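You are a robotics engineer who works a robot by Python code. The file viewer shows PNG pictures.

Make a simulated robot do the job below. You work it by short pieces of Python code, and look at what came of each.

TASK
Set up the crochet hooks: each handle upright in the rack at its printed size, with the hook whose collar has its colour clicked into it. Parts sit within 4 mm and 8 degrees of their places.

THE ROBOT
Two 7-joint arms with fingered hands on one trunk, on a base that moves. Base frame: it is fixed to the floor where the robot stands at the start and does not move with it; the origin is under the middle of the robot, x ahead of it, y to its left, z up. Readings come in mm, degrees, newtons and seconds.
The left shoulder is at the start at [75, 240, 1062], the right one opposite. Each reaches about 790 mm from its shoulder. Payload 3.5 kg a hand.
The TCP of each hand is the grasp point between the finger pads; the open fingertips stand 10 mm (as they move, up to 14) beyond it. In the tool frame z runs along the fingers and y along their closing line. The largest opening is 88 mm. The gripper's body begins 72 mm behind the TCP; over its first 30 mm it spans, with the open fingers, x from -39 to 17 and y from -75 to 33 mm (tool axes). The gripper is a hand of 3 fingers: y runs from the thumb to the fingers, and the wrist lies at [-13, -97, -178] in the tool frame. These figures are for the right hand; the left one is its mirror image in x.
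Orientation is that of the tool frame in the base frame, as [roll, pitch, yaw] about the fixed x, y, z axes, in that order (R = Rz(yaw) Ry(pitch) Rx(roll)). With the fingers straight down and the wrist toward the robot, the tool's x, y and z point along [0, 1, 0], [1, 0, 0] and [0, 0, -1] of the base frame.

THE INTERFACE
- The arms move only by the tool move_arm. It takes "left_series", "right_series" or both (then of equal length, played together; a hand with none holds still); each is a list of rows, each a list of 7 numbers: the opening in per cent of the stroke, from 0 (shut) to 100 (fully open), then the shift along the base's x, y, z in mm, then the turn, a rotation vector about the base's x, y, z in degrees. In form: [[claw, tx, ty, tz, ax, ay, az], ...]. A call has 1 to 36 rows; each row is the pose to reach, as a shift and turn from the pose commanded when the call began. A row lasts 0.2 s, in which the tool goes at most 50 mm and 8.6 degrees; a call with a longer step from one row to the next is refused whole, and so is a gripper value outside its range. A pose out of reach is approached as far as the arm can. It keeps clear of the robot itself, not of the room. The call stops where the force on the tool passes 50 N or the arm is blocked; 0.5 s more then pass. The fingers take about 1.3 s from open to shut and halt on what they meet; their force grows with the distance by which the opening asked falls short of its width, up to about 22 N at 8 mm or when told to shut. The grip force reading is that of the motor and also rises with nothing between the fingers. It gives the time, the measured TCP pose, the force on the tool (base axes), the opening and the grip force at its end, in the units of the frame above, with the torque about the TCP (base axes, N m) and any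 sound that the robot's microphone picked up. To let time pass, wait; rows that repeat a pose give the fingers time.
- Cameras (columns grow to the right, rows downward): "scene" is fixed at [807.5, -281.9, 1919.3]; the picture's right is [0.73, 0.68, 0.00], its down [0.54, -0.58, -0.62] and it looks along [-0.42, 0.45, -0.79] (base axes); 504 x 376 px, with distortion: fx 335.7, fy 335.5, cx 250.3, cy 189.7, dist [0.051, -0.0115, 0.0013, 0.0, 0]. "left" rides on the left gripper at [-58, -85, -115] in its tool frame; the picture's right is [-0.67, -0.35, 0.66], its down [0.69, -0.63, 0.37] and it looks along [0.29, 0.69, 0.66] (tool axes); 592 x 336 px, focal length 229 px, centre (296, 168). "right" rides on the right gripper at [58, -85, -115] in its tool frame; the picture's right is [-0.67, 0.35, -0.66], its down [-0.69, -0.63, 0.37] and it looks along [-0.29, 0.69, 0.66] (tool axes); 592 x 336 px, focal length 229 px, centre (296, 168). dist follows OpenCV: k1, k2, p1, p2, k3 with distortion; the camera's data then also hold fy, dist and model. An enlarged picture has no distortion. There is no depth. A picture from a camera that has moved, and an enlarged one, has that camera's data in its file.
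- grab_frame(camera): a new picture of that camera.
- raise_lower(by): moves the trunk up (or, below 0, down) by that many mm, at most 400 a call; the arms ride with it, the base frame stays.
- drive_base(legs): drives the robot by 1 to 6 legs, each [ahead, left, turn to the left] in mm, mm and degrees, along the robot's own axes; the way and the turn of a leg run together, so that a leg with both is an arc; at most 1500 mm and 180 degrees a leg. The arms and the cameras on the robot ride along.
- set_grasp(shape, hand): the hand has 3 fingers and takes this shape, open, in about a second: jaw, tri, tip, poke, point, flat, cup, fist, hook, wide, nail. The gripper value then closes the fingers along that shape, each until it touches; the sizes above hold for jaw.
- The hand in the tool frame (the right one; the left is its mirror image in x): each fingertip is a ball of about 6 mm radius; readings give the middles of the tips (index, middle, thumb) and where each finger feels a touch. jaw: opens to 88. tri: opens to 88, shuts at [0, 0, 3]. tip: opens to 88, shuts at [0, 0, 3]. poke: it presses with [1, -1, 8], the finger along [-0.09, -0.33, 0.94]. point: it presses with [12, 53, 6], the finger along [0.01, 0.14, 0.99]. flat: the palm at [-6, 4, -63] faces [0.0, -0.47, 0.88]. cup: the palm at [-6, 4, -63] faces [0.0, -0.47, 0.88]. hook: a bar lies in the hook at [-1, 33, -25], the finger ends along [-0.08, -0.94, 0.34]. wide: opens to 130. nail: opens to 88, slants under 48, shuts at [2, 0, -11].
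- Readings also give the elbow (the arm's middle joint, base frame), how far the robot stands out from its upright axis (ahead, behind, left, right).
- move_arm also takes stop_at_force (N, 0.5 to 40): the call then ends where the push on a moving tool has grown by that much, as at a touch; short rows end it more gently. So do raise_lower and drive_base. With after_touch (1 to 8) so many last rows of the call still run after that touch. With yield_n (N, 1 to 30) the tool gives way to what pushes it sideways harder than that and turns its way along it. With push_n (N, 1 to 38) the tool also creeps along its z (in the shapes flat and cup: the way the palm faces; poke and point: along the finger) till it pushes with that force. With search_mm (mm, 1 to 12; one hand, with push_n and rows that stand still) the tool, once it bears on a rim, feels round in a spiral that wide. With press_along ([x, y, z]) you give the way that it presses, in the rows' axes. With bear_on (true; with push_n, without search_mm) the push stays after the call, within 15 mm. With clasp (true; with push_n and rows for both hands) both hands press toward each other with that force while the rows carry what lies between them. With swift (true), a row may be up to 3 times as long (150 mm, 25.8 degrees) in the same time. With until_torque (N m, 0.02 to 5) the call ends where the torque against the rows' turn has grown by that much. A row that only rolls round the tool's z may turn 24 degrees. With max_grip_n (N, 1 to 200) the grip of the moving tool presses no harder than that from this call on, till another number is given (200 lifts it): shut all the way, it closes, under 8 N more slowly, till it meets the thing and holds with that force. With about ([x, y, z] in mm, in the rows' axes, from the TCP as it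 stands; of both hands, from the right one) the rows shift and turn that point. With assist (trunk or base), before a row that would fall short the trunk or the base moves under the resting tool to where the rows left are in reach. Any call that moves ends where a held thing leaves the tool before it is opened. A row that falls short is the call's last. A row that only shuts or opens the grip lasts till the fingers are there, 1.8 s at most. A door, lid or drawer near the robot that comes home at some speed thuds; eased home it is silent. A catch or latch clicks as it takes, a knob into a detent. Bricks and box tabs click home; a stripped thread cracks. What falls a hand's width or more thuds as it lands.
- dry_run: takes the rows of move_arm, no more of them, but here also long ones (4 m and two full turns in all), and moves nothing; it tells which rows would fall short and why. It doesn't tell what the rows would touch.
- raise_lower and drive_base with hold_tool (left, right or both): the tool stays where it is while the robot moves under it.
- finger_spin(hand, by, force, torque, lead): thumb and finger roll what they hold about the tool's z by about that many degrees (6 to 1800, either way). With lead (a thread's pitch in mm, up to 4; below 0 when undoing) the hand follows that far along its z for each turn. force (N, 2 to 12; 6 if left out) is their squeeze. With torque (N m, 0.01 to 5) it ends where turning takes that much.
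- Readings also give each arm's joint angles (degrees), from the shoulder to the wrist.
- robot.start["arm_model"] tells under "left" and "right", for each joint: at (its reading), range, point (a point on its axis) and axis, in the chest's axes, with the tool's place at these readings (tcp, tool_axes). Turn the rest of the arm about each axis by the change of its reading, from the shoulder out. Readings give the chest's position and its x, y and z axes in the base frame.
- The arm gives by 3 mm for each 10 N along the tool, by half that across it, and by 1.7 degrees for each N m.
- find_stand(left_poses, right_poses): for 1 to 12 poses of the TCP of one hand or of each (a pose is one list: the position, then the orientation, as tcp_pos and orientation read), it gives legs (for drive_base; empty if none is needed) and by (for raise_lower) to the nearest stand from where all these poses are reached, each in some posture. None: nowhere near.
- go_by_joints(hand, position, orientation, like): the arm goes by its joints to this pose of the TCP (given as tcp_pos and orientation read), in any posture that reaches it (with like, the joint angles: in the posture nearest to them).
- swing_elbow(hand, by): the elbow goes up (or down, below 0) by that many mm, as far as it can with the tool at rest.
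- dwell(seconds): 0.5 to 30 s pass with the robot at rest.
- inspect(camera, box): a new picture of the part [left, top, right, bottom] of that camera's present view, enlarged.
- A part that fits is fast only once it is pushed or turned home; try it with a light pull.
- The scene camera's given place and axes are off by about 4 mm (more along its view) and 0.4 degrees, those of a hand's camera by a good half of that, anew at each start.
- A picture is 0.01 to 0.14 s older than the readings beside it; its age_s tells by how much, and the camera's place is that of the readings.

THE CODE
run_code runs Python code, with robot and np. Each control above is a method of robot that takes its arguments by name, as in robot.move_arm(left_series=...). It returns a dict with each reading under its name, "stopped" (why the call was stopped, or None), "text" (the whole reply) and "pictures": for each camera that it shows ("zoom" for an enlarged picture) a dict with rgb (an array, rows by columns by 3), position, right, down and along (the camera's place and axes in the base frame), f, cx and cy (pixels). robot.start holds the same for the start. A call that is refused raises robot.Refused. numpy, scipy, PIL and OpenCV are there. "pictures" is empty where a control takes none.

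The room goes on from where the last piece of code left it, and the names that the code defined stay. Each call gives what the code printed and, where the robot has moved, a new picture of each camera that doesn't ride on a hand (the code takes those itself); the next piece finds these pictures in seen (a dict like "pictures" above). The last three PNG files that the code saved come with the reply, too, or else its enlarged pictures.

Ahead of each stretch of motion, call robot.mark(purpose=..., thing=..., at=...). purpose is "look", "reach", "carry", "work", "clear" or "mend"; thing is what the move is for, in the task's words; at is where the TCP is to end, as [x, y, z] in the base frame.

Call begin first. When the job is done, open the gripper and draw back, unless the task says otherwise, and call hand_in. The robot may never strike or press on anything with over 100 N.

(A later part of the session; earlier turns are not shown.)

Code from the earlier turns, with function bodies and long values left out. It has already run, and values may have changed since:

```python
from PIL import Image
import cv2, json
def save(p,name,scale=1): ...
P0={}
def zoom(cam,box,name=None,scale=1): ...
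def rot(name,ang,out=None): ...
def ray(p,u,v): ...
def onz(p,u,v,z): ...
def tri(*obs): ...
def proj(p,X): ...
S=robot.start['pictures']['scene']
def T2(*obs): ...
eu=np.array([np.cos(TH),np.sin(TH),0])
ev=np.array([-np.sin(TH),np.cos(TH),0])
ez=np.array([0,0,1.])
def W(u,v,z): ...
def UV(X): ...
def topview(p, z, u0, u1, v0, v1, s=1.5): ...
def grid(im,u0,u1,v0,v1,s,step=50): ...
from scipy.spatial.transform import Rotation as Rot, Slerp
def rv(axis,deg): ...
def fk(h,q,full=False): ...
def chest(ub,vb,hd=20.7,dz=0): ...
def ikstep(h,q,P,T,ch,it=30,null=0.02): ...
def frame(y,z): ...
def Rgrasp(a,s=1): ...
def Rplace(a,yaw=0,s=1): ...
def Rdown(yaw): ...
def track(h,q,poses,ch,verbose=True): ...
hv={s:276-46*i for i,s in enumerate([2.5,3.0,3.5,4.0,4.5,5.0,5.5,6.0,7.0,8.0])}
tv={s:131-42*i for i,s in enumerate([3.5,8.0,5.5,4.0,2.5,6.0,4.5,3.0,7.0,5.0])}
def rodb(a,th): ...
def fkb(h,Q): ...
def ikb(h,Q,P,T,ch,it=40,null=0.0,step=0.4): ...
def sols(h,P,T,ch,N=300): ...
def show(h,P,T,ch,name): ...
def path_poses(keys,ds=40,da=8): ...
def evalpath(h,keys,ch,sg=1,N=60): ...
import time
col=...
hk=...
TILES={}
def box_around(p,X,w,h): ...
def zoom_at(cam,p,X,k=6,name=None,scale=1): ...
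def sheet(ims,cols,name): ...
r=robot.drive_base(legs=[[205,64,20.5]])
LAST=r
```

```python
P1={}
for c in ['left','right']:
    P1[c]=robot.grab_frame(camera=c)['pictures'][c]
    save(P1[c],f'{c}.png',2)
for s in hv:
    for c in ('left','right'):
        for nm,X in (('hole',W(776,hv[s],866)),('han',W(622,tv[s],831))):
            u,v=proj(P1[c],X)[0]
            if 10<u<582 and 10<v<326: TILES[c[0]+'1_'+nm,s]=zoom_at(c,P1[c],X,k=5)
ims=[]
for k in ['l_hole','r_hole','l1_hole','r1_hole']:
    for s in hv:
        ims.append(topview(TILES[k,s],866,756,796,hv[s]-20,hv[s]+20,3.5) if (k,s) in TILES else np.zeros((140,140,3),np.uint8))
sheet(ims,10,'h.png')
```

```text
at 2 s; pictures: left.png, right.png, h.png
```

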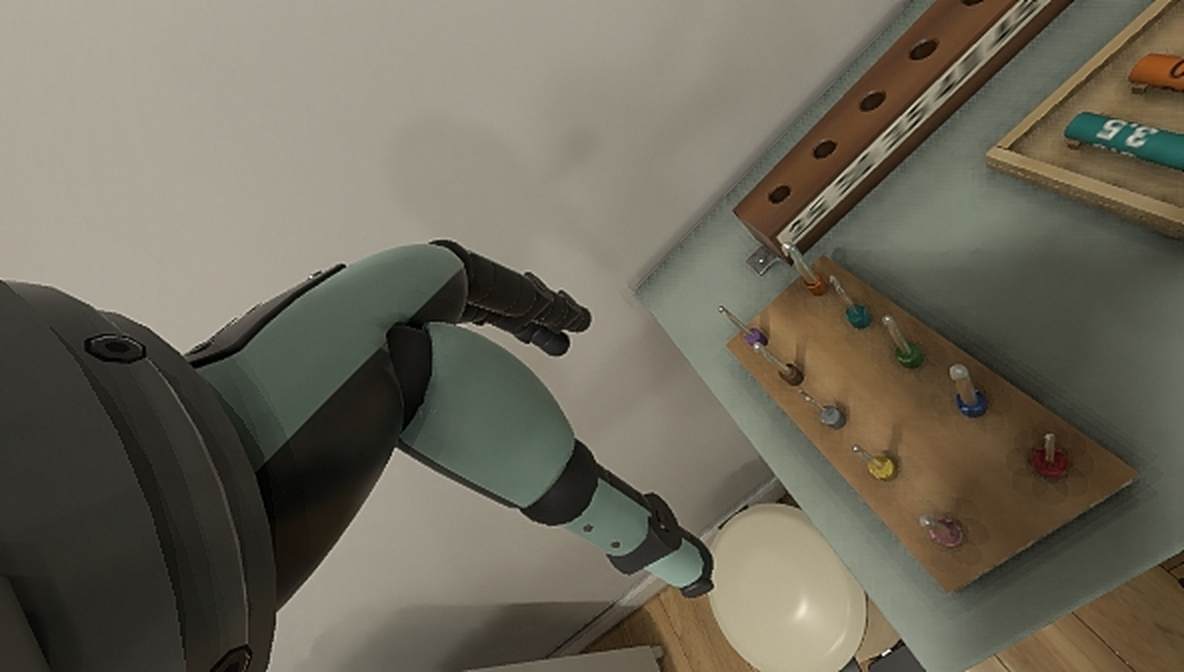

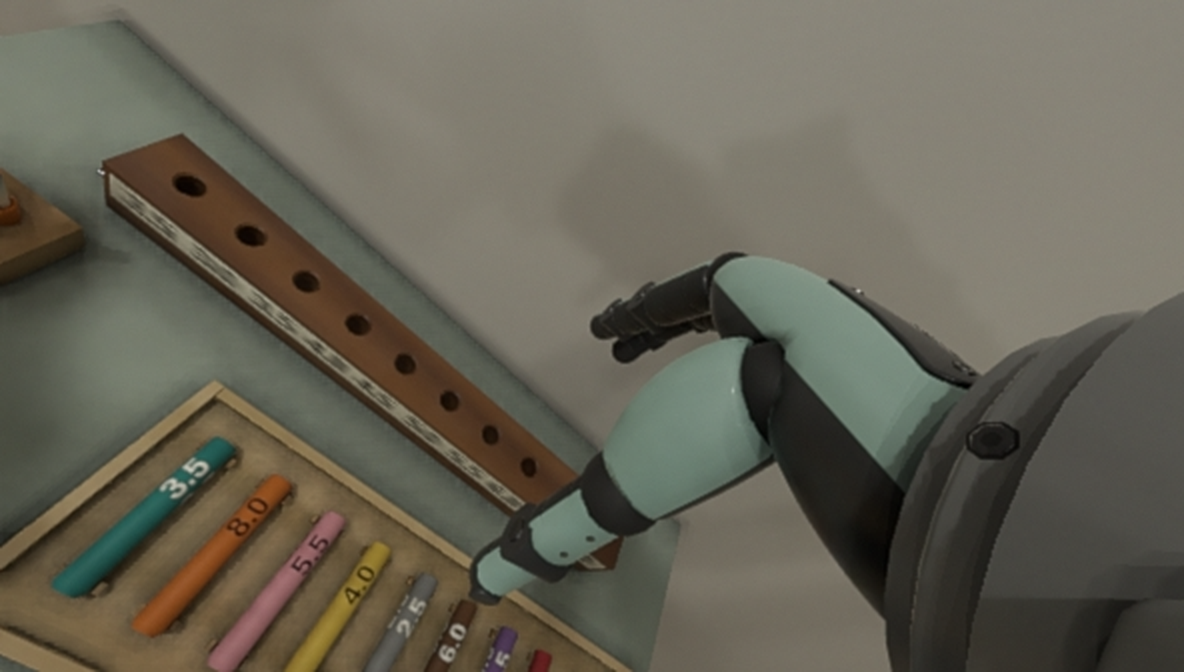

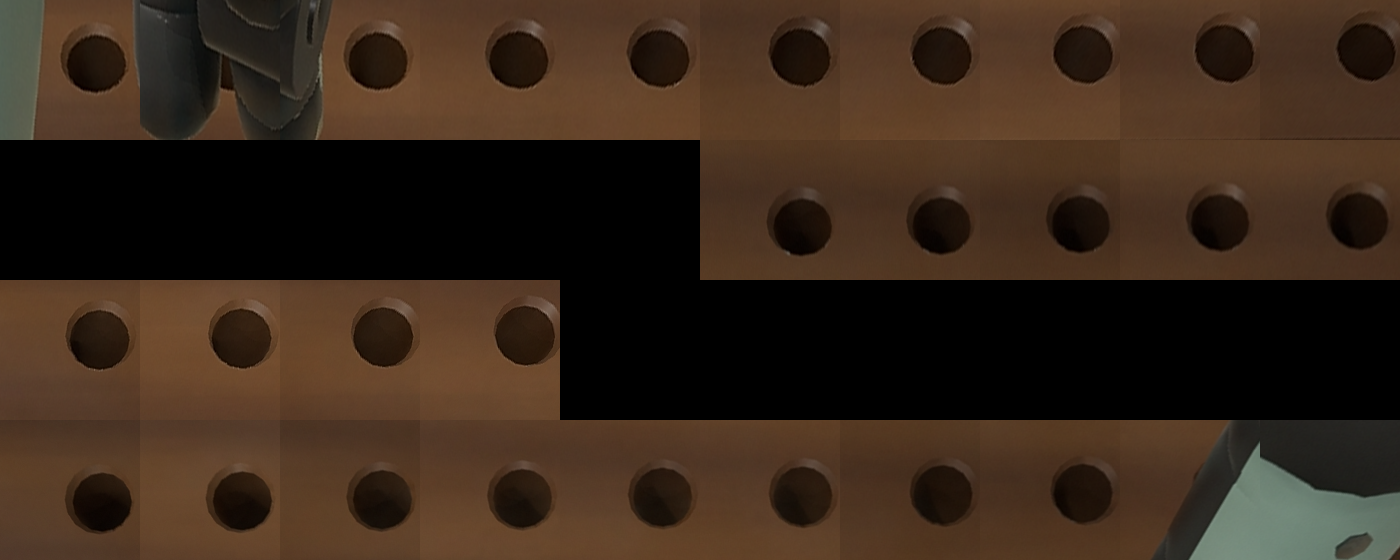

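```python
def chnow(r): return np.array(r['chest position']),np.array(r['chest axes']).T
def rpy(T): return [float(x) for x in Rot.from_matrix(T).as_euler('xyz',degrees=True)]
def poseof(r,h): return np.array(r[h+'_tcp_pos'],float),Rot.from_euler('xyz',r[h+'_orientation'],degrees=True).as_matrix()
ch=chnow(LAST); A=18
Ph=W(645,-37,945);Th=Rgrasp(A)
Q,el,mg=sols('right',Ph,Th,ch)
m=(Q[:,5]>0)&(Q[:,6]>0); Q,el,mg=Q[m],el[m],mg[m]
o=np.argsort(el[:,2])
for i in o[::max(1,len(o)//8)]: print(Q[i].round(0),UV(el[i]).round(0),mg[i].round(0))
i=np.argmin(abs(el[:,2]-1060)); qh=Q[i]; print('choose',qh)
q0=np.array(LAST['right_joint angles'])
for t in np.linspace(0,1,11):
    p,T,pts,_=fk('right',q0+(qh-q0)*t,True); p=ch[0]+ch[1]@p;T=ch[1]@T
    print(UV(p).round(0),'cam',UV(p+T@[58,-85,-115]).round(0),'finger',UV(p+T@[0,62,0]).round(0),'wrist',UV(ch[0]+ch[1]@pts[5]).round(0))
```

```text
[  64.   20.   -9.  103. -162.  157.  101.] [ 560. -257.  900.] 2.0
[  66.   29.  -17.  103. -138.  136.  118.] [ 565. -293.  922.] 26.0
[  67.   32.  -20.  103. -132.  130.  122.] [ 566. -305.  932.] 32.0
[  75.   47.  -38.  104. -103.  103.  133.] [ 569. -357.  999.] 39.0
[ 86.  56. -56. 104. -86.  86. 134.] [ 567. -377. 1059.] 38.0
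[ 96.  61. -70. 104. -74.  76. 132.] [ 564. -380. 1104.] 40.0
[105.  62. -82. 105. -63.  69. 129.] [ 560. -376. 1139.] 39.0
[ 126.   60. -111.  104.  -38.   58.  115.] [ 549. -347. 1212.] 36.0
[ 141.   52. -133.  104.  -12.   54.   95.] [ 537. -300. 1266.] 14.0
[ 148.   45. -145.  104.    3.   57.   81.] [ 529. -262. 1291.] 2.0
choose [ 86.   56.5 -55.6 104.1 -85.8  86.3 134. ]
[ 669.   44. 1102.] cam [ 585.  103. 1217.] finger [ 731.   44. 1102.] wrist [ 572.   32. 1279.]
[ 673.   55. 1086.] cam [ 624.   99. 1225.] finger [ 730.   34. 1075.] wrist [ 591.   21. 1268.]
[ 681.   60. 1073.] cam [ 667.   78. 1225.] finger [ 724.   23. 1046.] wrist [ 609.    8. 1255.]
[ 691.   57. 1059.] cam [ 704.   41. 1212.] finger [ 712.   14. 1019.] wrist [ 626.   -6. 1241.]
[ 701.   46. 1043.] cam [ 728.   -4. 1187.] finger [695.   9. 995.] wrist [ 642.  -21. 1226.]
[ 707.   30. 1024.] cam [ 734.  -50. 1153.] finger [676.   7. 975.] wrist [ 658.  -37. 1209.]
[ 705.   12. 1002.] cam [ 721.  -90. 1118.] finger [658.  10. 962.] wrist [ 672.  -54. 1191.]
[696.  -7. 981.] cam [ 695. -117. 1089.] finger [645.  16. 954.] wrist [ 685.  -73. 1172.]
[681. -22. 963.] cam [ 663. -130. 1071.] finger [638.  22. 951.] wrist [ 696.  -92. 1153.]
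[662. -32. 951.] cam [ 637. -130. 1067.] finger [639.  25. 949.] wrist [ 705. -113. 1132.]
[645. -37. 945.] cam [ 625. -122. 1072.] finger [645.  25. 945.] wrist [ 712. -134. 1110.]
at 2 s; pictures: none, as the robot has not moved
```

```python
def fl(x): return [float(a) for a in x]
robot.mark(purpose='reach',thing='handle 2.5',at=fl(W(645,-37,834)))
r=robot.go_by_joints(hand='right',position=fl(Ph),orientation=rpy(Th),like=fl(qh)); LAST=r
print(r['text'])
P2=robot.grab_frame(camera='right')['pictures']['right']; save(P2,'right.png',2)
for s in hv:
    for nm,X in (('hole',W(776,hv[s],866)),('han',W(622,tv[s],831))):
        u,v=proj(P2,X)[0]
        if 10<u<582 and 10<v<326: TILES['r2_'+nm,s]=zoom_at('right',P2,X,k=5 if nm=='hole' else 2.5)
save(TILES['r2_han',2.5],'z1.png',2)
```

```text
t: 6.8
left_tcp_pos: [395.0, 581.8, 1065.9]
left_orientation: [-179.9, 0.2, 110.2]
left_force: [0.1, 0.4, 0.4]
left_wrist_torque: [-0.01, -0.07, -0.01]
left_grip_width: 88.0
left_grasp_force: 0.0
left_shape: jaw
left_fingertips: [[-5.1, 48.3, 2.5], [8.5, 50.4, 3.0], [0.1, -49.9, 1.5]]
left_joint angles: [-20.3, 90.3, 74.8, 129.0, 132.3, -109.5, 71.9]
left_elbow: [66.1, 630.5, 1094.3]
right_tcp_pos: [617.2, 194.2, 944.4]
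right_orientation: [-179.9, -18.1, -159.2]
right_force: [0.6, -0.7, -1.0]
right_wrist_torque: [0.01, -0.02, -0.03]
right_grip_width: 87.6
right_grasp_force: 0.0
right_shape: jaw
right_fingertips: [[4.8, 49.2, 1.1], [-8.8, 50.5, 2.4], [-0.1, -50.7, 1.0]]
right_joint angles: [86.6, 57.1, -55.9, 104.6, -85.1, 86.0, 134.2]
right_elbow: [660.3, -154.2, 1064.1]
trunk travel left (down, up): [-150.0, 305.0]
robot x, y, heading: [190.2, 94.0, 20.4]
stands out: [555.0, 248.0, 610.0, 468.0]
chest position: [231.3, 115.1, 1066.7]
chest axes: [[0.9089, 0.3371, -0.2455], [-0.3479, 0.9375, -0.0009], [0.2299, 0.0862, 0.9694]]
at 7 s; pictures: scene, right.png, z1.png
```

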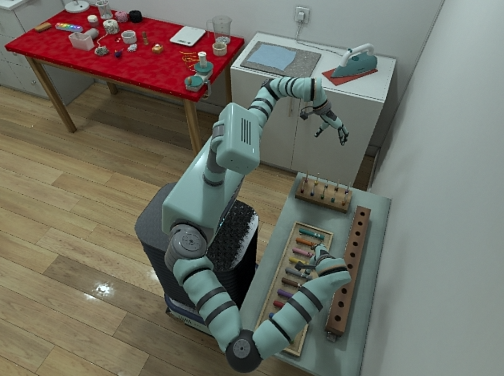

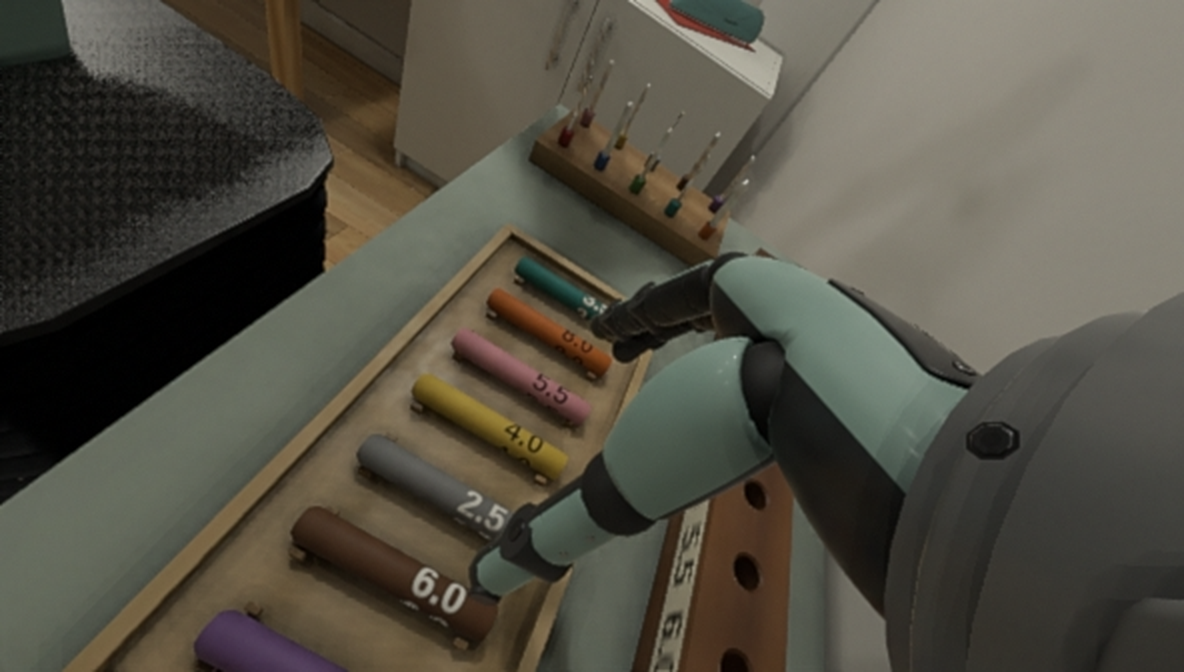

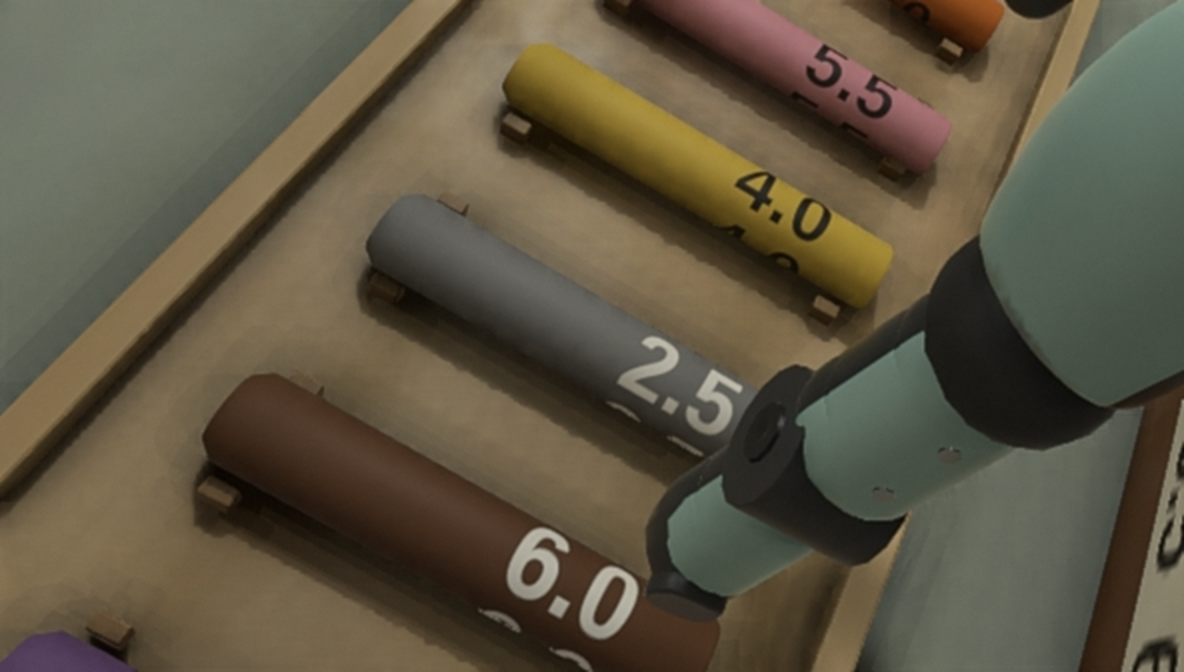

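```python
from scipy.spatial import ConvexHull
from scipy.ndimage import map_coordinates, gaussian_filter
def ring(c,a,r,n=32):
    a=a/np.linalg.norm(a); b=np.cross(a,[0.3,0.5,0.81]); b/=np.linalg.norm(b); d=np.cross(a,b); t=np.linspace(0,2*np.pi,n,endpoint=False)
    return c+r*(np.cos(t)[:,None]*b+np.sin(t)[:,None]*d)
HR,HL=8.0,95.0
def handle_pts(top,ax,R=None,L=None):
    R=R or HR;L=L or HL
    return np.vstack([ring(top,ax,R),ring(top-ax*(L-2.5),ax,R),ring(top-ax*L,ax,R-2)])
def sdist(poly_px,pts):
    eq=ConvexHull(poly_px).equations
    return (pts@eq[:,:2].T+eq[:,2]).max(1)
def outline(px,step=6):
    h=ConvexHull(px); v=px[h.vertices]; v2=np.roll(v,-1,0); L=np.linalg.norm(v2-v,axis=1); c=np.r_[0,np.cumsum(L)]
    s=np.arange(0,c[-1],step); i=np.searchsorted(c,s,'right')-1; t=(s-c[i])/L[i]
    d=(v2-v)[i]/L[i,None]; return v[i]+t[:,None]*(v2-v)[i],np.c_[d[:,1],-d[:,0]]
def feat(p):
    if '_f' not in p:
        im=gaussian_filter(p['rgb'].astype(float),(0.8,0.8,0))+6; s=im.sum(2,keepdims=True)
        p['_f']=np.concatenate([im/s*6,np.log(s)*0.35],2)
    return p['_f']
def find_edges(p,pts,nrm,w,thr=0.02):
    F=feat(p);H,Wd=F.shape[:2]; ts=np.arange(-w,w+0.01,0.5)
    G=pts[:,None]+ts[None,:,None]*nrm[:,None]
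    ok=(G[...,0].min(1)>1)&(G[...,0].max(1)<Wd-2)&(G[...,1].min(1)>1)&(G[...,1].max(1)<H-2)
    V=np.stack([map_coordinates(F[...,c],[G[...,1],G[...,0]],order=1,mode='nearest') for c in range(F.shape[2])],-1)
    g=np.linalg.norm(V[:,4:]-V[:,:-4],axis=2)/2; tt=ts[2:-2]
    i=g.argmax(1); st=g.max(1); ok&=(st>thr)&(i>0)&(i<g.shape[1]-1)
    i=np.clip(i,1,g.shape[1]-2);k=np.arange(len(i));a,b,c=g[k,i-1],g[k,i],g[k,i+1]
    t=tt[i]+0.5*0.5*(a-c)/(a-2*b+c-1e-9)
    return (pts+t[:,None]*nrm)[ok]
def corr(p,c6):
    q=dict(p); B=np.stack([p['right'],p['down'],p['along']],1)
    u,_,vt=np.linalg.svd(B);B=u@vt
    q['position']=p['position']+B@c6[:3]; B2=B@Rot.from_rotvec(np.radians(c6[3:])).as_matrix()
    q['right'],q['down'],q['along']=B2.T; return q
def pxmm(p,X): return p['f']/((X-p['position'])@p['along'])
def hole_rings(c,R=10,r=8.4,d=2): return ring(c,ez,R),ring(c-d*ez,ez,r)
def hole_sd(p,c,pts,*a):
    o,i=hole_rings(c,*a); return np.maximum(sdist(proj(p,o),pts),sdist(proj(p,i),pts))
def hole_edges(p,c):
    # dark blob near the expected place
    im=gaussian_filter(p['rgb'].astype(float).sum(2),0.8); uv=proj(p,c)[0]; k=pxmm(p,c)
    o=proj(p,ring(c,ez,17)); m=np.zeros(im.shape,np.uint8); cv2.fillPoly(m,[o.round().astype(np.int32)],1)
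    vals=im[m>0]; lo,hi=np.percentile(vals,12),np.percentile(vals,65)
    b=((im<lo+(hi-lo)*0.45)&(m>0)).astype(np.uint8); n,lab,st,ce=cv2.connectedComponentsWithStats(b)
    if n<2: return None
    j=1+st[1:,4].argmax(); ar=st[j,4]/m.sum()
    if not 0.15<ar<0.32: return None
    pp=np.argwhere(lab==j)[:,::-1].astype(float); pts,nr=outline(pp,max(2,k*1.5))
    return find_edges(p,pts,nr,max(3,k*0.9),0.01)
OBS=[]
for (k,s),p in TILES.items():
    if k.endswith('hole'):
        view=k.split('_')[0]
        if (view,s) in [('l',3.0),('r1',7.0),('r1',8.0)] or (view=='r2' and s<5.5): continue
        e=hole_edges(p,W(777,hv[s]-8,866))
        if e is not None and len(e)>10: OBS.append(('hole',view,s,p,e))
print([(o[1],o[2],len(o[4])) for o in OBS])
def draw(p,pts=None,polys=()):
    im=p['rgb'].astype(np.uint8).copy()
    for po in polys:
        h=ConvexHull(po); cv2.polylines(im,[(po[h.vertices]*16).round().astype(np.int32)],True,(0,255,255),1,cv2.LINE_AA,4)
    if pts is not None:
        for u,v in pts: cv2.circle(im,(int(round(u)),int(round(v))),1,(255,0,255),-1)
    return im
def crop(im,c,w,h):
    l=int(np.clip(c[0]-w/2,0,im.shape[1]-w));t=int(np.clip(c[1]-h/2,0,im.shape[0]-h));return im[t:t+h,l:l+w]
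sheet([crop(draw(o[3],o[4]),o[4].mean(0),120,120) for o in OBS],10,'h.png')
```

```text
[('s', 2.5, 31), ('l', 2.5, 28), ('s', 3.0, 32), ('s', 3.5, 32), ('l', 3.5, 27), ('s', 4.0, 30), ('l', 4.0, 28), ('s', 4.5, 28), ('l', 4.5, 28), ('s', 5.0, 34), ('l', 5.0, 29), ('r', 5.0, 33), ('s', 5.5, 32), ('l', 5.5, 28), ('r', 5.5, 34), ('s', 6.0, 34), ('l', 6.0, 30), ('r', 6.0, 33), ('s', 7.0, 33), ('l', 7.0, 30), ('r', 7.0, 30), ('s', 8.0, 31), ('l', 8.0, 31), ('r', 8.0, 31), ('l1', 2.5, 33), ('r1', 2.5, 35), ('l1', 3.0, 34), ('r1', 3.0, 33), ('l1', 3.5, 36), ('r1', 3.5, 32), ('l1', 4.0, 37), ('r1', 4.0, 36), ('r1', 4.5, 34), ('r1', 5.0, 34), ('r1', 5.5, 33), ('r1', 6.0, 32), ('r2', 5.5, 33)]
at 7 s; pictures: h.png
```

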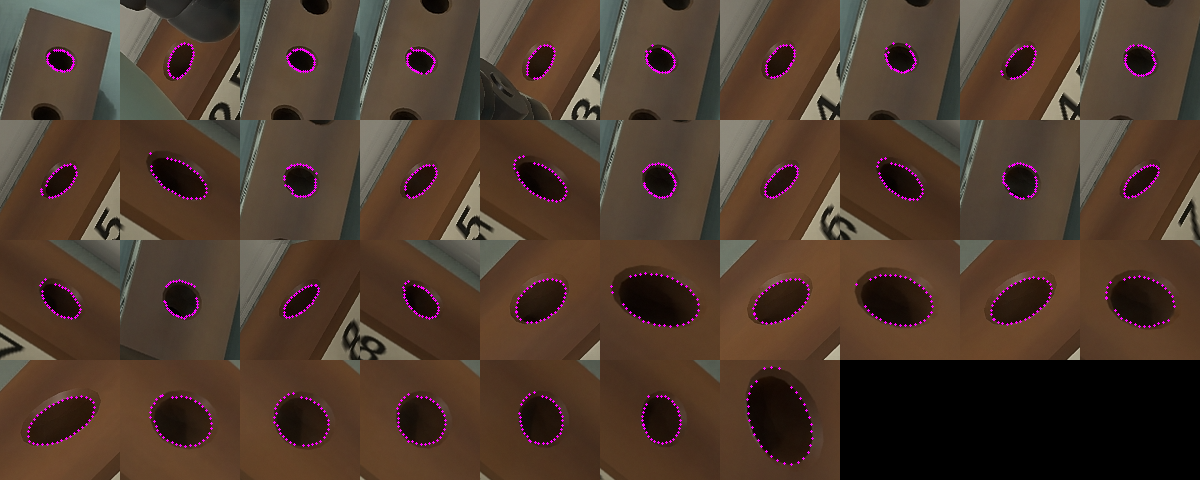

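```python
SZ=list(hv)
VIEWS=['s','l','r','l1','r1','r2']
class Pm:
    def __init__(s): s.v={}; s.sg={}; s.pr={}
    def add(s,k,v,sg,pr=None): s.v[k]=np.array(v,float).ravel(); s.sg[k]=np.broadcast_to(np.array(sg,float),s.v[k].shape).copy(); s.pr[k]=s.v[k].copy() if pr is None else np.array(pr,float)
M=Pm()
M.add('cs',np.zeros(6),[4,4,6,.4,.4,.4]);M.add('cl',np.zeros(6),[2.3]*3+[.25]*3);M.add('cr',np.zeros(6),[2.3]*3+[.25]*3)
def addview(v): 
    if 'v'+v not in M.v: M.add('v'+v,np.zeros(6),[0.01]*6 if v=='s' else [.5]*3+[.1]*3)
for v in VIEWS: addview(v)
M.add('rack',[777,268,866,0,46],[20,20,20,2,1]);M.add('hole',[10,8.4,2],[1,1,1])
M.add('han',[831,8,95],[10,1,3])
for s in SZ: M.add(f'h{s}',[671,tv[s],0],[10,10,1])
def cam_of(V,view,p): return corr(p,V['c'+view[0]]+V['v'+view])
def hole_c(V,s):
    u,v,z,a,pt=V['rack'];i=SZ.index(s);a=np.radians(a);return W(u+i*pt*np.sin(a),v-i*pt*np.cos(a),z)
def han_pose(V,s):
    u,v,a=V[f'h{s}'];return W(u,v,V['han'][0]),rv(ez,a)@eu
def res_one(V,o):
    kind,view,s,p,e=o; q=cam_of(V,view,p)
    if kind=='hole':
        c=hole_c(V,s); return hole_sd(q,c,e,*V['hole'])/pxmm(q,c)/0.6
    if kind=='han':
        t,ax=han_pose(V,s); return sdist(proj(q,handle_pts(t,ax,*V['han'][1:])),e)/pxmm(q,t-ax*45)/0.8
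    return EXTRA[kind][0](V,q,o)
EXTRA={}
def deps(o):
    kind,view,s=o[:3]; d=['c'+view[0],'v'+view]
    if kind=='hole': return d+['rack','hole']
    if kind=='han': return d+['han',f'h{s}']
    return d+EXTRA[kind][1](o)
def solve(obs,iters=6,fixed=()):
    keys=[k for k in M.v if k not in fixed]; off={};n=0
    for k in keys: off[k]=n;n+=len(M.v[k])
    for it in range(iters):
        H=np.zeros((n,n));g=np.zeros(n);tot=[]
        for k in keys:
            i=off[k]+np.arange(len(M.v[k]));H[i,i]+=1/M.sg[k]**2;g[i]+=(M.v[k]-M.pr[k])/M.sg[k]**2
        for o in obs:
            r0=res_one(M.v,o);idx=[];J=[]
            for k in deps(o):
                if k in fixed: continue
                for j in range(len(M.v[k])):
                    M.v[k][j]+=0.01;J.append((res_one(M.v,o)-r0)/0.01);M.v[k][j]-=0.01;idx.append(off[k]+j)
            J=np.array(J).T;w=1/(1+(r0/(1.0 if it>1 else 3))**2)*min(1,25/len(r0));idx=np.array(idx)
            H[np.ix_(idx,idx)]+=J.T@(w[:,None]*J);g[idx]+=J.T@(w*r0);tot.append(np.median(abs(r0)))
        d=-np.linalg.solve(H,g)
        for k in keys: M.v[k]+=d[off[k]:off[k]+len(M.v[k])]
    C=np.linalg.inv(H);M.sd={k:np.sqrt(np.diag(C)[off[k]:off[k]+len(M.v[k])]) for k in keys}
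    return np.array(tot)
def rep(*ks):
    for k in ks: print(k,np.array2string(M.v[k],precision=2),'+-',np.array2string(M.sd.get(k,0*M.v[k]),precision=2))
t0=time.time();print(solve(OBS).round(2).max());rep('cs','cl','cr','rack','hole')
def han_obs(w):
    out=[]
    for (k,s),p in TILES.items():
        if k.endswith('han'):
            view=k.split('_')[0];q=cam_of(M.v,view,p);t,ax=han_pose(M.v,s);kk=pxmm(q,t-ax*45)
            pts,nr=outline(proj(q,handle_pts(t,ax,*M.v['han'][1:])),kk*3)
            e=find_edges(p,pts,nr,max(3,kk*w),0.03)
            if len(e)>25: out.append(('han',view,s,p,e))
    return out
for w in (4,2,1.2):
    HO=han_obs(w);tot=solve(OBS+HO,5);print(w,np.median(tot),tot.max())
rep('cs','cl','cr','rack','hole','han',*[f'h{s}' for s in tv],*['v'+v for v in VIEWS]);print(time.time()-t0)
sel=[o for o in HO if o[2] in (2.5,4.0,5.5)]
sheet([cv2.resize(draw(o[3],o[4],[proj(cam_of(M.v,o[1],o[3]),handle_pts(*han_pose(M.v,o[2]),*M.v['han'][1:]))]),None,fx=.65,fy=.65,interpolation=cv2.INTER_AREA) for o in sel],4,'h.png')
```

```text
1.17
cs [-1.5   0.24 -7.22  0.13 -0.11 -0.08] +- [1.66 1.84 2.71 0.07 0.07 0.16]
cl [ 1.91 -0.3  -0.91 -0.03  0.06  0.19] +- [1.41 1.29 1.13 0.14 0.13 0.1 ]
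cr [ 0.79  0.35 -0.42  0.11 -0.01  0.27] +- [1.19 1.31 1.08 0.13 0.13 0.11]
rack [772.81 266.66 869.23   0.2   45.81] +- [0.9  1.12 1.75 0.12 0.11]
hole [8.95 8.45 1.32] +- [0.16 0.05 0.2 ]
4 0.24250232190271476 2.2299771133703477
2 0.2142052964517025 1.2409019127827938
1.2 0.21275047445624162 1.2279271214822558
cs [-1.23  5.83 -5.92  0.43 -0.07  0.06] +- [1.24 1.48 2.4  0.05 0.05 0.1 ]
cl [ 1.61  0.6  -0.82  0.08  0.06  0.27] +- [1.33 0.93 1.07 0.11 0.11 0.09]
cr [ 0.22 -0.97 -0.94 -0.11  0.02  0.26] +- [1.03 0.99 1.03 0.09 0.1  0.08]
rack [773.05 266.86 868.98   0.05  45.83] +- [0.79 0.76 1.69 0.08 0.1 ]
hole [8.75 8.7  1.39] +- [0.09 0.08 0.15]
han [835.13   7.92  94.17] +- [1.68 0.03 0.25]
h3.5 [666.71 131.09   0.63] +- [0.68 0.61 0.22]
h8.0 [666.96  89.16   0.68] +- [0.65 0.58 0.19]
h5.5 [667.35  45.18   0.41] +- [0.64 0.58 0.19]
h4.0 [667.82   5.37   0.69] +- [0.63 0.59 0.19]
h2.5 [668.21 -38.71   0.43] +- [0.64 0.62 0.19]
h6.0 [668.63 -78.29   0.81] +- [0.65 0.65 0.2 ]
h4.5 [ 669.11 -122.48    0.47] +- [0.7  0.72 0.23]
h3.0 [ 669.47 -162.26    0.72] +- [0.71 0.77 0.24]
h7.0 [ 670.19 -204.22    0.65] +- [0.77 0.84 0.27]
h5.0 [ 670.66 -248.4     0.33] +- [0.8  0.92 0.28]
vs [-0.  0. -0.  0. -0.  0.] +- [0.01 0.01 0.01 0.01 0.01 0.01]
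vl [-0.12  0.07 -0.11  0.02 -0.02 -0.01] +- [0.46 0.45 0.46 0.08 0.08 0.08]
vr [ 0.14 -0.33 -0.36  0.06 -0.02  0.06] +- [0.44 0.45 0.42 0.07 0.08 0.07]
vl1 [ 0.19 -0.04  0.07 -0.01  0.03  0.06] +- [0.46 0.46 0.47 0.08 0.08 0.08]
vr1 [-0.16  0.24  0.24 -0.08  0.05  0.09] +- [0.42 0.46 0.4  0.08 0.08 0.07]
vr2 [ 0.04  0.05  0.07 -0.   -0.02 -0.1 ] +- [0.46 0.47 0.45 0.08 0.09 0.08]
22.91738200187683
at 7 s; pictures: h.png
```

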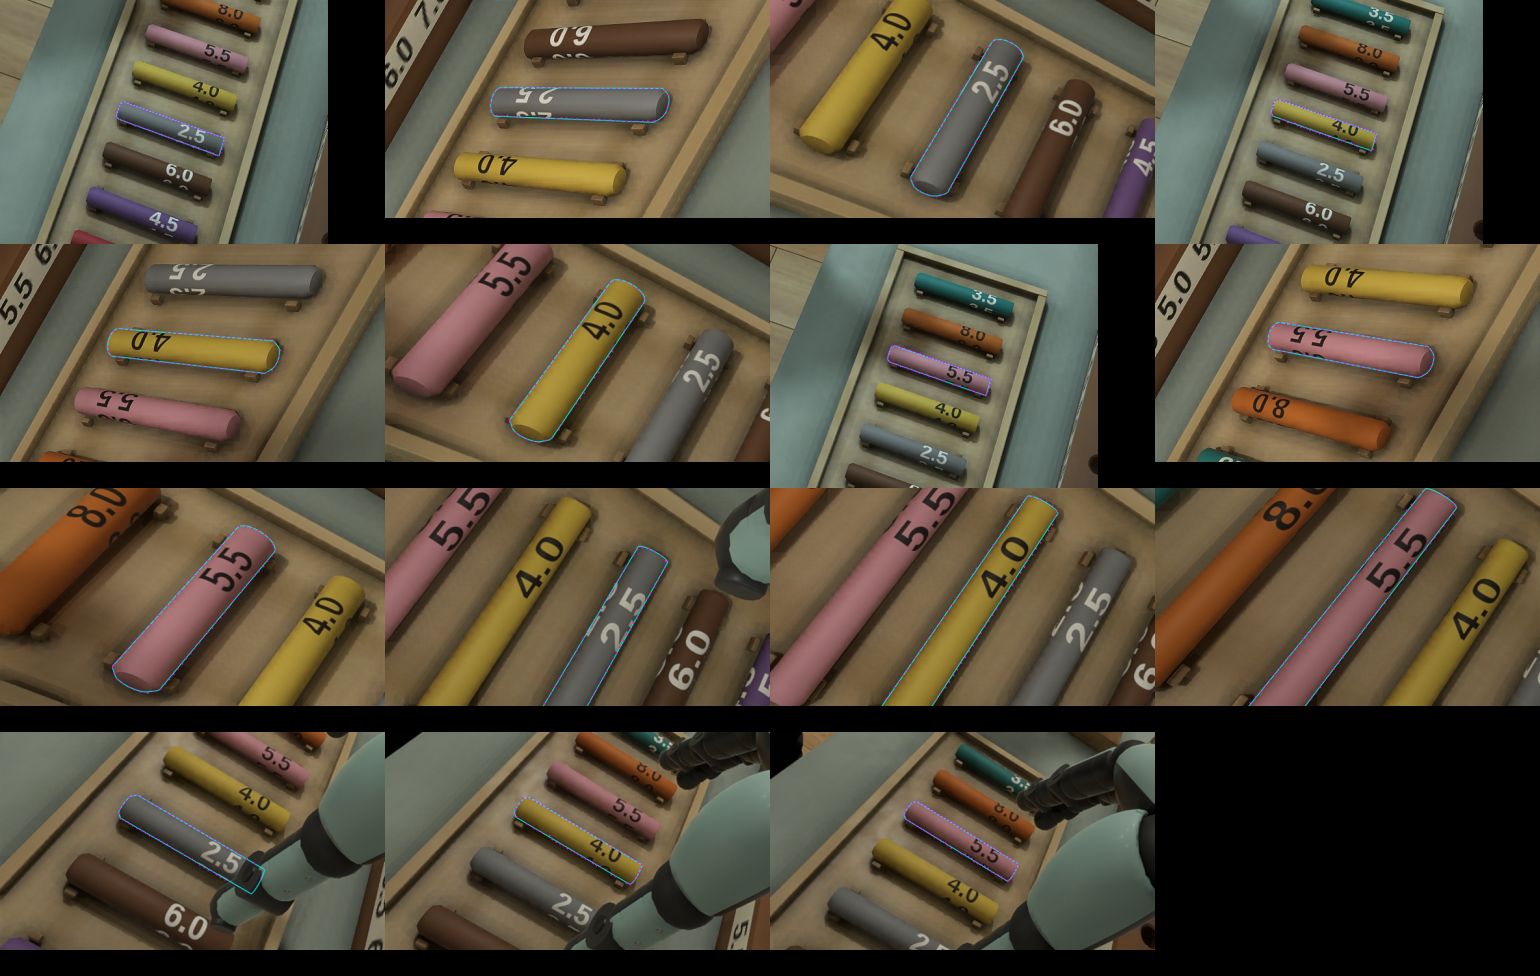

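```python
from scipy.interpolate import PchipInterpolator, CubicSpline
def rowsfor(h,poses,claws,base=None):
    P0_,T0=base or poseof(LAST,h)
    return [[float(c),*fl(P-P0_),*fl(np.degrees(Rot.from_matrix(T@T0.T).as_rotvec()))] for (P,T),c in zip(poses,claws)]
def smooth(keys,vmax=42,wmax=8.0,acc=14,vend=6,nmin=1):
    """keys: list of (P,T); flowing path through them, eased at both ends"""
    Ps=np.array([k[0] for k in keys]);T0=keys[0][1]
    Rs=np.array([np.degrees(Rot.from_matrix(k[1]@T0.T).as_rotvec()) for k in keys])
    d=np.maximum(np.linalg.norm(np.diff(Ps,axis=0),axis=1),np.linalg.norm(np.diff(Rs,axis=0),axis=1)*vmax/wmax)+1e-6
    s=np.r_[0,np.cumsum(d)];f=PchipInterpolator(s,np.c_[Ps,Rs]);ss=np.linspace(0,s[-1],600);X=f(ss)
    RR=Rot.from_rotvec(np.radians(X[:,3:]));da=np.degrees((RR[1:]*RR[:-1].inv()).magnitude())
    dl=np.maximum(np.linalg.norm(np.diff(X[:,:3],axis=0),axis=1),da*vmax/wmax)+1e-9;L=np.r_[0,np.cumsum(dl)]
    mid=(L[1:]+L[:-1])/2;v=np.minimum(vmax,np.minimum(np.sqrt(8**2+2*acc*mid),np.sqrt(vend**2+2*acc*(L[-1]-mid))))
    t=np.r_[0,np.cumsum(dl/v)];n=max(int(np.ceil(t[-1])),nmin)
    Y=f(np.interp(np.arange(1,n+1)/n*t[-1],t,ss))
    return [(y[:3],Rot.from_rotvec(np.radians(y[3:])).as_matrix()@T0) for y in Y]
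def brief(r,h):
    P,T=poseof(r,h)
    print(' t',r['t'],'stop',r['stopped'],'uvz',UV(P),'F',UV(np.array(r[h+'_force'])),'w',r[h+'_grip_width'],'g',r[h+'_grasp_force'],'q',np.array(r[h+'_joint angles']).round(0),'elb',UV(np.array(r[h+'_elbow'])).round(0))
    known=('t:','left_','right_','trunk','robot x','stands','chest')
    for l in r['text'].split('\n'):
        if not l.startswith(known) or 'touch' in l or 'mean' in l: print('   >',l)
def move(h,poses,claws,**kw):
    global LAST
    if np.isscalar(claws): claws=[claws]*len(poses)
    r=robot.move_arm(**{h+'_series':rowsfor(h,poses,claws)},**kw);LAST=r;brief(r,h);return r
def dry(h,poses,claws=50):
    if np.isscalar(claws): claws=[claws]*len(poses)
    r=robot.dry_run(**{h+'_series':rowsfor(h,poses,claws)});return r['text']
def grasp_pose(s,dz=0):
    t,ax=han_pose(M.v,s);T=rv(ez,0.55)@Rgrasp(A)
    c=t-ax*30;c[2]=834
    return c-T@np.array([0,-0.3,5.0])+ez*(1+dz),T
Pg,Tg=grasp_pose(2.5,22)
ps=smooth([poseof(LAST,'right'),(Pg,Tg)],vmax=25,nmin=6)
print(len(ps),dry('right',ps,32))
r=move('right',ps,32)
print(r['right_fingertips'],UV(Pg),r['pictures'].keys())
P3=robot.grab_frame(camera='right')['pictures']['right']; save(P3,'right.png',2)
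z=zoom_at('right',P3,W(630,-38,840),k=2.2,name='z1.png',scale=2)
```

```text
6 every row is in reach
right fingertips at the last pose, as now bent (base frame): [[589.0, 233.0, 862.0], [600.0, 239.0, 857.0], [629.0, 142.0, 861.0]]
 t 8.5 stop None uvz [639.3 -38.2 862.2] F [ 0.7  0.9 -0.5] w 28.9 g 0.0 q [ 78.  56. -60. 106. -89.  78. 132.] elb [ 557. -383. 1019.]
   > right joints allow a turn about the tool's z of: [30.0, -320.0]
[[5.5, 16.9, 2.1], [-8.8, 20.1, 3.0], [0.0, -17.8, 1.9]] [639.8 -38.6 861.8] dict_keys([])
at 8 s; pictures: scene, right.png, z1.png
```

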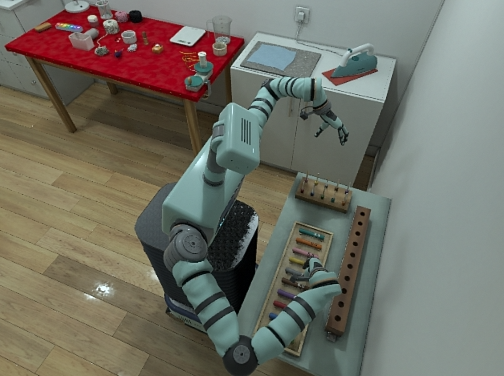

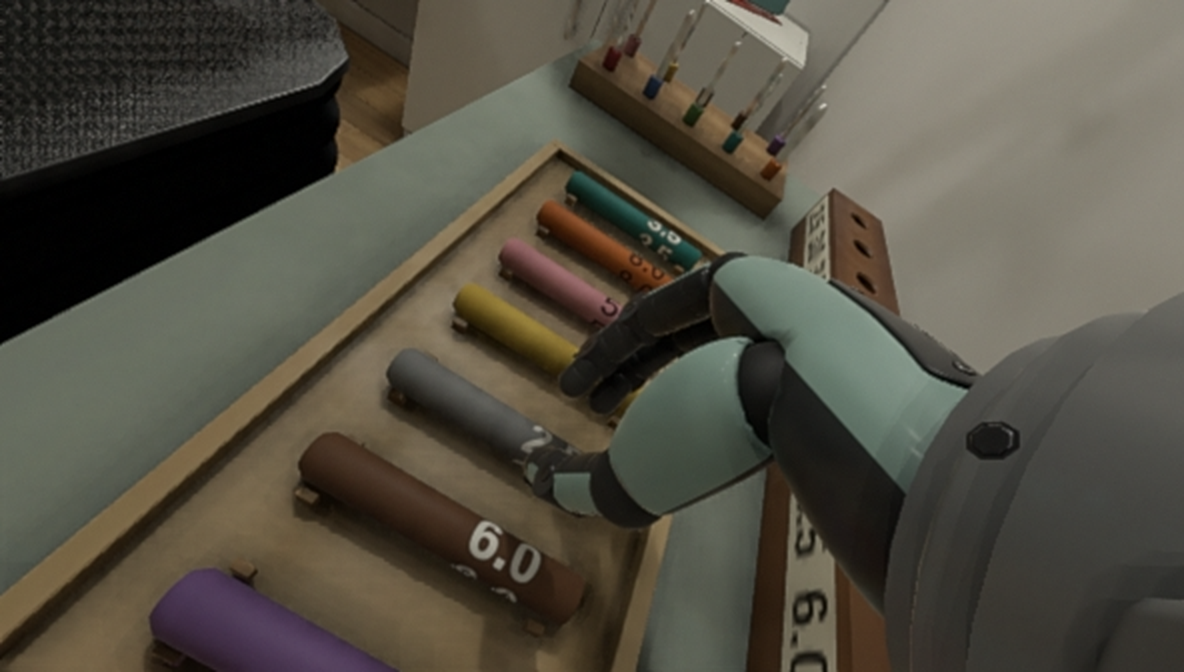

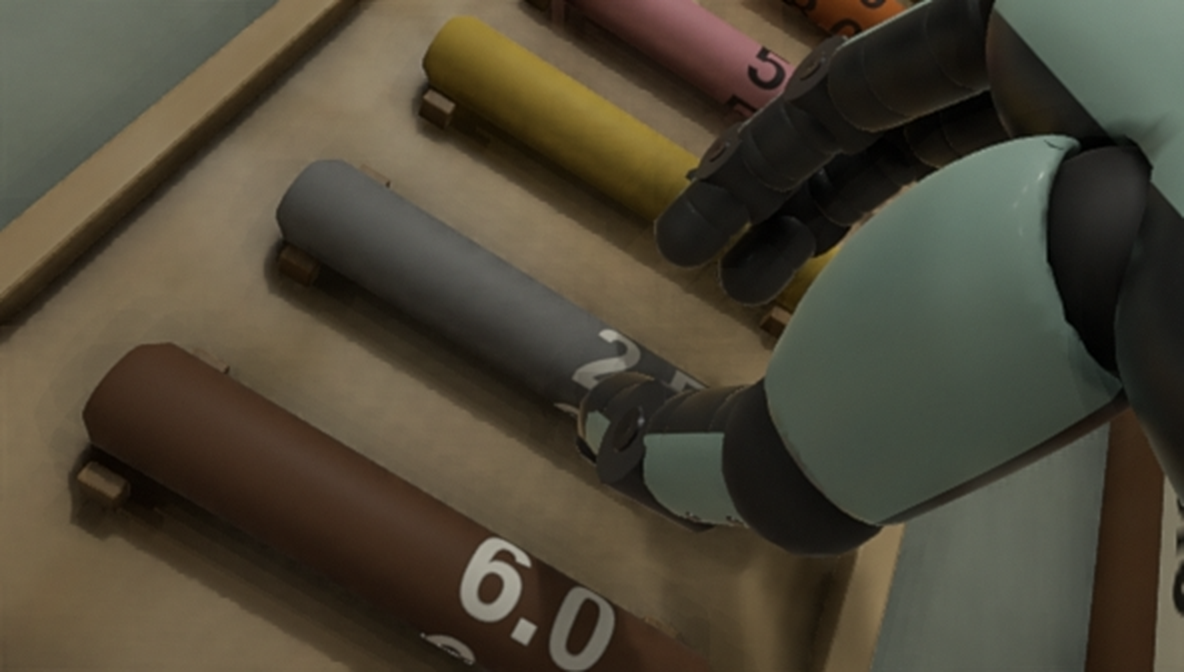

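```python
addview('r3')
for s in (2.5,6.0,4.0,5.5,8.0,3.5): TILES['r3_han',s]=z if s in (2.5,6.0,4.0) else zoom_at('right',P3,W(622,tv[s],834),k=4)
for s in (2.5,3.0,3.5):
    p=zoom_at('right',P3,hole_c(M.v,s),k=6);TILES['r3_hole',s]=p
    e=hole_edges(p,hole_c(M.v,s))
    if e is not None: OBS.append(('hole','r3',s,p,e))
M.sg['rack'][4]=0.05; M.sg['han'][1:]=[0.1,0.3]
for w in (1.5,1.0):
    HO=han_obs(w);tot=solve(OBS+HO,4);print(w,np.median(tot),tot.max())
rep('cs','cl','cr','rack','hole','han',*[f'h{s}' for s in tv],'vr3')
q=cam_of(M.v,'r3',z);P,T=poseof(LAST,'right')
polys=[proj(q,handle_pts(*han_pose(M.v,s),*M.v['han'][1:])) for s in (2.5,6.0,4.0)]
for t in LAST['right_fingertips']:
    c=P+T@np.array(t);polys.append(proj(q,ring(c,c-q['position'],6)))
Image.fromarray(draw(z,None,polys)).resize((1184,672),Image.LANCZOS).save('z1.png')
```

```text
1.5 0.22801205629067017 1.2461683570944622
1.0 0.2124815155725488 1.2168808643468094
cs [-1.12  5.25 -9.48  0.4  -0.09  0.1 ] +- [1.14 1.66 1.57 0.06 0.05 0.09]
cl [ 1.51  1.24 -0.82  0.1   0.05  0.28] +- [1.31 0.81 1.03 0.11 0.11 0.09]
cr [-0.3  -0.83 -1.17 -0.17  0.13  0.26] +- [0.97 0.92 0.99 0.08 0.09 0.08]
rack [774.   267.34 867.68   0.05  45.99] +- [0.63 0.6  1.55 0.08 0.04]
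hole [8.71 8.85 1.42] +- [0.07 0.09 0.13]
han [833.85   7.94  94.58] +- [1.53 0.03 0.15]
h3.5 [667.33 131.21   0.61] +- [0.56 0.54 0.22]
h8.0 [667.61  89.05   0.61] +- [0.54 0.52 0.18]
h5.5 [667.96  44.98   0.37] +- [0.53 0.52 0.18]
h4.0 [668.4    5.1    0.68] +- [0.53 0.52 0.18]
h2.5 [668.79 -39.22   0.35] +- [0.53 0.53 0.18]
h6.0 [669.17 -78.92   0.75] +- [0.54 0.53 0.19]
h4.5 [ 669.65 -123.2     0.45] +- [0.59 0.57 0.23]
h3.0 [ 669.99 -163.16    0.65] +- [0.61 0.59 0.24]
h7.0 [ 670.69 -205.26    0.61] +- [0.67 0.62 0.27]
h5.0 [ 671.09 -249.62    0.31] +- [0.69 0.65 0.28]
vr3 [-0.08 -0.2   0.02 -0.05  0.06 -0.02] +- [0.4  0.4  0.38 0.07 0.07 0.07]
at 8 s; pictures: z1.png
```

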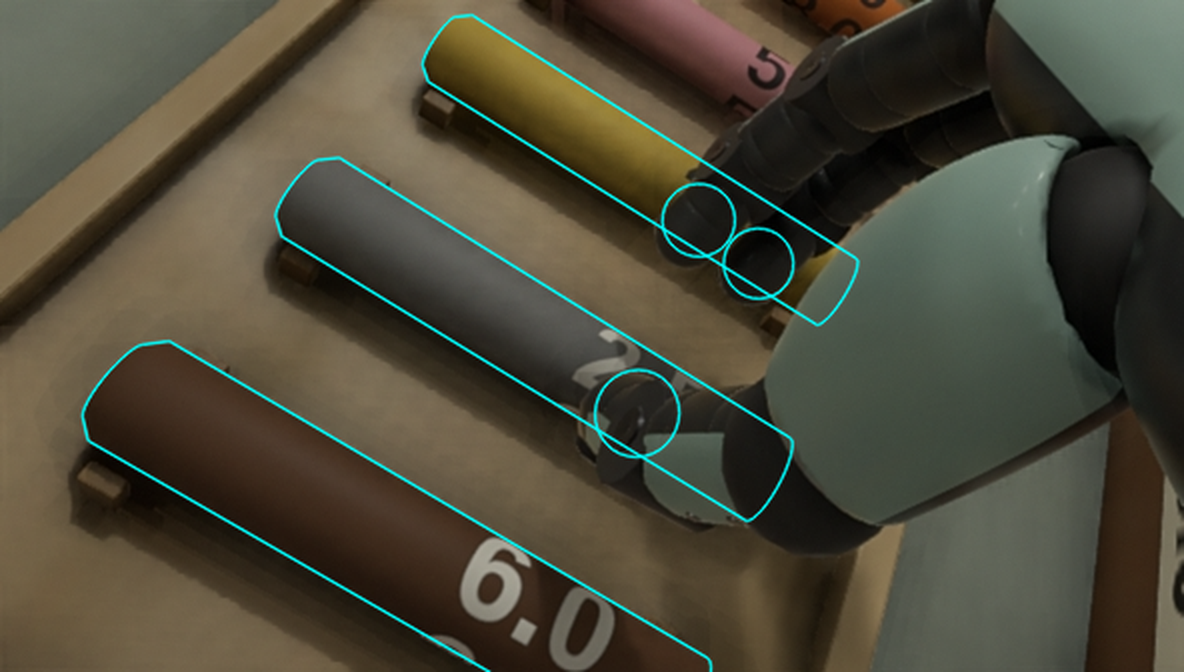

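```python
GZ=837.6
def grasp_pose(s,dz=0):
    t,ax=han_pose(M.v,s);T=rv(ez,0.55)@Rgrasp(A)
    c=t-ax*29+eu*0.8-ev*0.0;c[2]=GZ+dz
    return c,T
Pg,Tg=grasp_pose(2.5)
P,T=poseof(LAST,'right')
ps=[(np.r_[Pg[:2],z],Tg) for z in (856,851,846,842,840,838.5,837,836,835)]
r=move('right',ps,32,stop_at_force=2.5)
print(r['text'])
```

```text
t 10.3 stop stopped in row 7 (right hand): the force on the tool changed by as much as was asked; the commanded pose now lies on the row's line, as far along as the tool got uvz [640.7 -39.3 841.6] F [ 0.2  0.5 -0.7] w 28.0 g 0.0 q [ 76.  55. -61. 105. -90.  77. 131.] elb [ 556. -384. 1011.]
   > right joints allow a turn about the tool's z of: [30.0, -320.0]
   > stopped in row 7 (right hand): the force on the tool changed by as much as was asked; the commanded pose now lies on the row's line, as far along as the tool got
t: 10.3
left_tcp_pos: [395.2, 581.8, 1065.9]
left_orientation: [-179.9, 0.2, 110.2]
left_force: [0.4, -0.3, 0.4]
left_wrist_torque: [-0.01, 0.01, 0.0]
left_grip_width: 88.0
left_grasp_force: 0.0
left_shape: jaw
left_fingertips: [[-5.1, 48.3, 2.5], [8.5, 50.4, 3.0], [0.1, -49.9, 1.5]]
left_joint angles: [-20.3, 90.3, 74.8, 129.0, 132.3, -109.5, 71.9]
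left_elbow: [66.1, 630.5, 1094.3]
right_tcp_pos: [613.2, 189.7, 841.6]
right_orientation: [-180.0, -17.8, -158.7]
right_force: [0.0, 0.5, -0.7]
right_wrist_torque: [-0.02, 0.0, 0.01]
right_grip_width: 28.0
right_grasp_force: 0.0
right_shape: jaw
right_fingertips: [[5.5, 19.2, 4.2], [-8.8, 20.1, 3.0], [-0.6, -21.0, 1.6]]
right_joint angles: [76.3, 54.7, -61.0, 105.0, -90.3, 76.8, 131.0]
right_elbow: [656.0, -162.6, 1010.6]
right joints allow a turn about the tool's z of: [30.0, -320.0]
trunk travel left (down, up): [-150.0, 305.0]
robot x, y, heading: [190.2, 94.0, 20.4]
stands out: [550.0, 248.0, 610.0, 470.0]
chest position: [230.3, 115.3, 1066.2]
chest axes: [[0.9089, 0.3371, -0.2457], [-0.3479, 0.9375, -0.0008], [0.23, 0.0862, 0.9694]]
stopped in row 7 (right hand): the force on the tool changed by as much as was asked; the commanded pose now lies on the row's line, as far along as the tool got
at 10 s; pictures: scene
```

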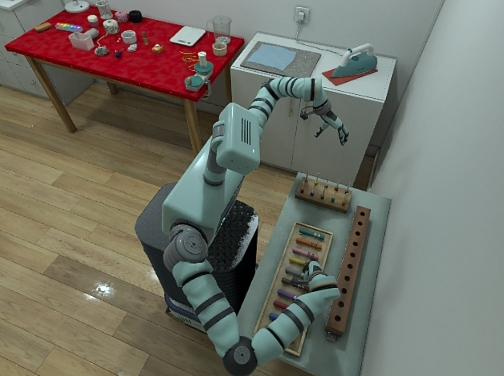

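```python
P4=robot.grab_frame(camera='right')['pictures']['right']
z=zoom_at('right',P4,W(630,-38,836),k=2.8,name='z2.png',scale=2)
addview('r4')
for s in (2.5,4.0,6.0): TILES['r4_han',s]=zoom_at('right',P4,W(610,tv[s],834),k=2.8)
HO=han_obs(1.2);tot=solve(OBS+HO,4);rep('cr','rack','han','h2.5','vr4')
q=cam_of(M.v,'r4',z);P,T=poseof(LAST,'right')
polys=[proj(q,handle_pts(*han_pose(M.v,s),*M.v['han'][1:])) for s in (2.5,6.0,4.0)]
for t in LAST['right_fingertips']:
    c=P+T@np.array(t);polys.append(proj(q,ring(c,c-q['position'],6)));print(UV(c))
Image.fromarray(draw(z,None,polys)).resize((1184,672),Image.LANCZOS).save('z1.png')
```

```text
cr [-0.21 -0.86 -1.41 -0.17  0.14  0.26] +- [0.95 0.89 0.97 0.08 0.09 0.08]
rack [773.96 267.39 867.93   0.04  45.99] +- [0.6  0.59 1.51 0.07 0.04]
han [834.07   7.95  94.59] +- [1.49 0.03 0.15]
h2.5 [668.72 -39.16   0.36] +- [0.5  0.51 0.18]
vr4 [ 0.05  0.25 -0.27  0.    0.01 -0.03] +- [0.39 0.37 0.4  0.09 0.09 0.09]
[633.9 -20.2 839.3]
[647.9 -19.1 836.1]
[641.  -60.3 839.9]
at 10 s; pictures: z2.png, z1.png
```

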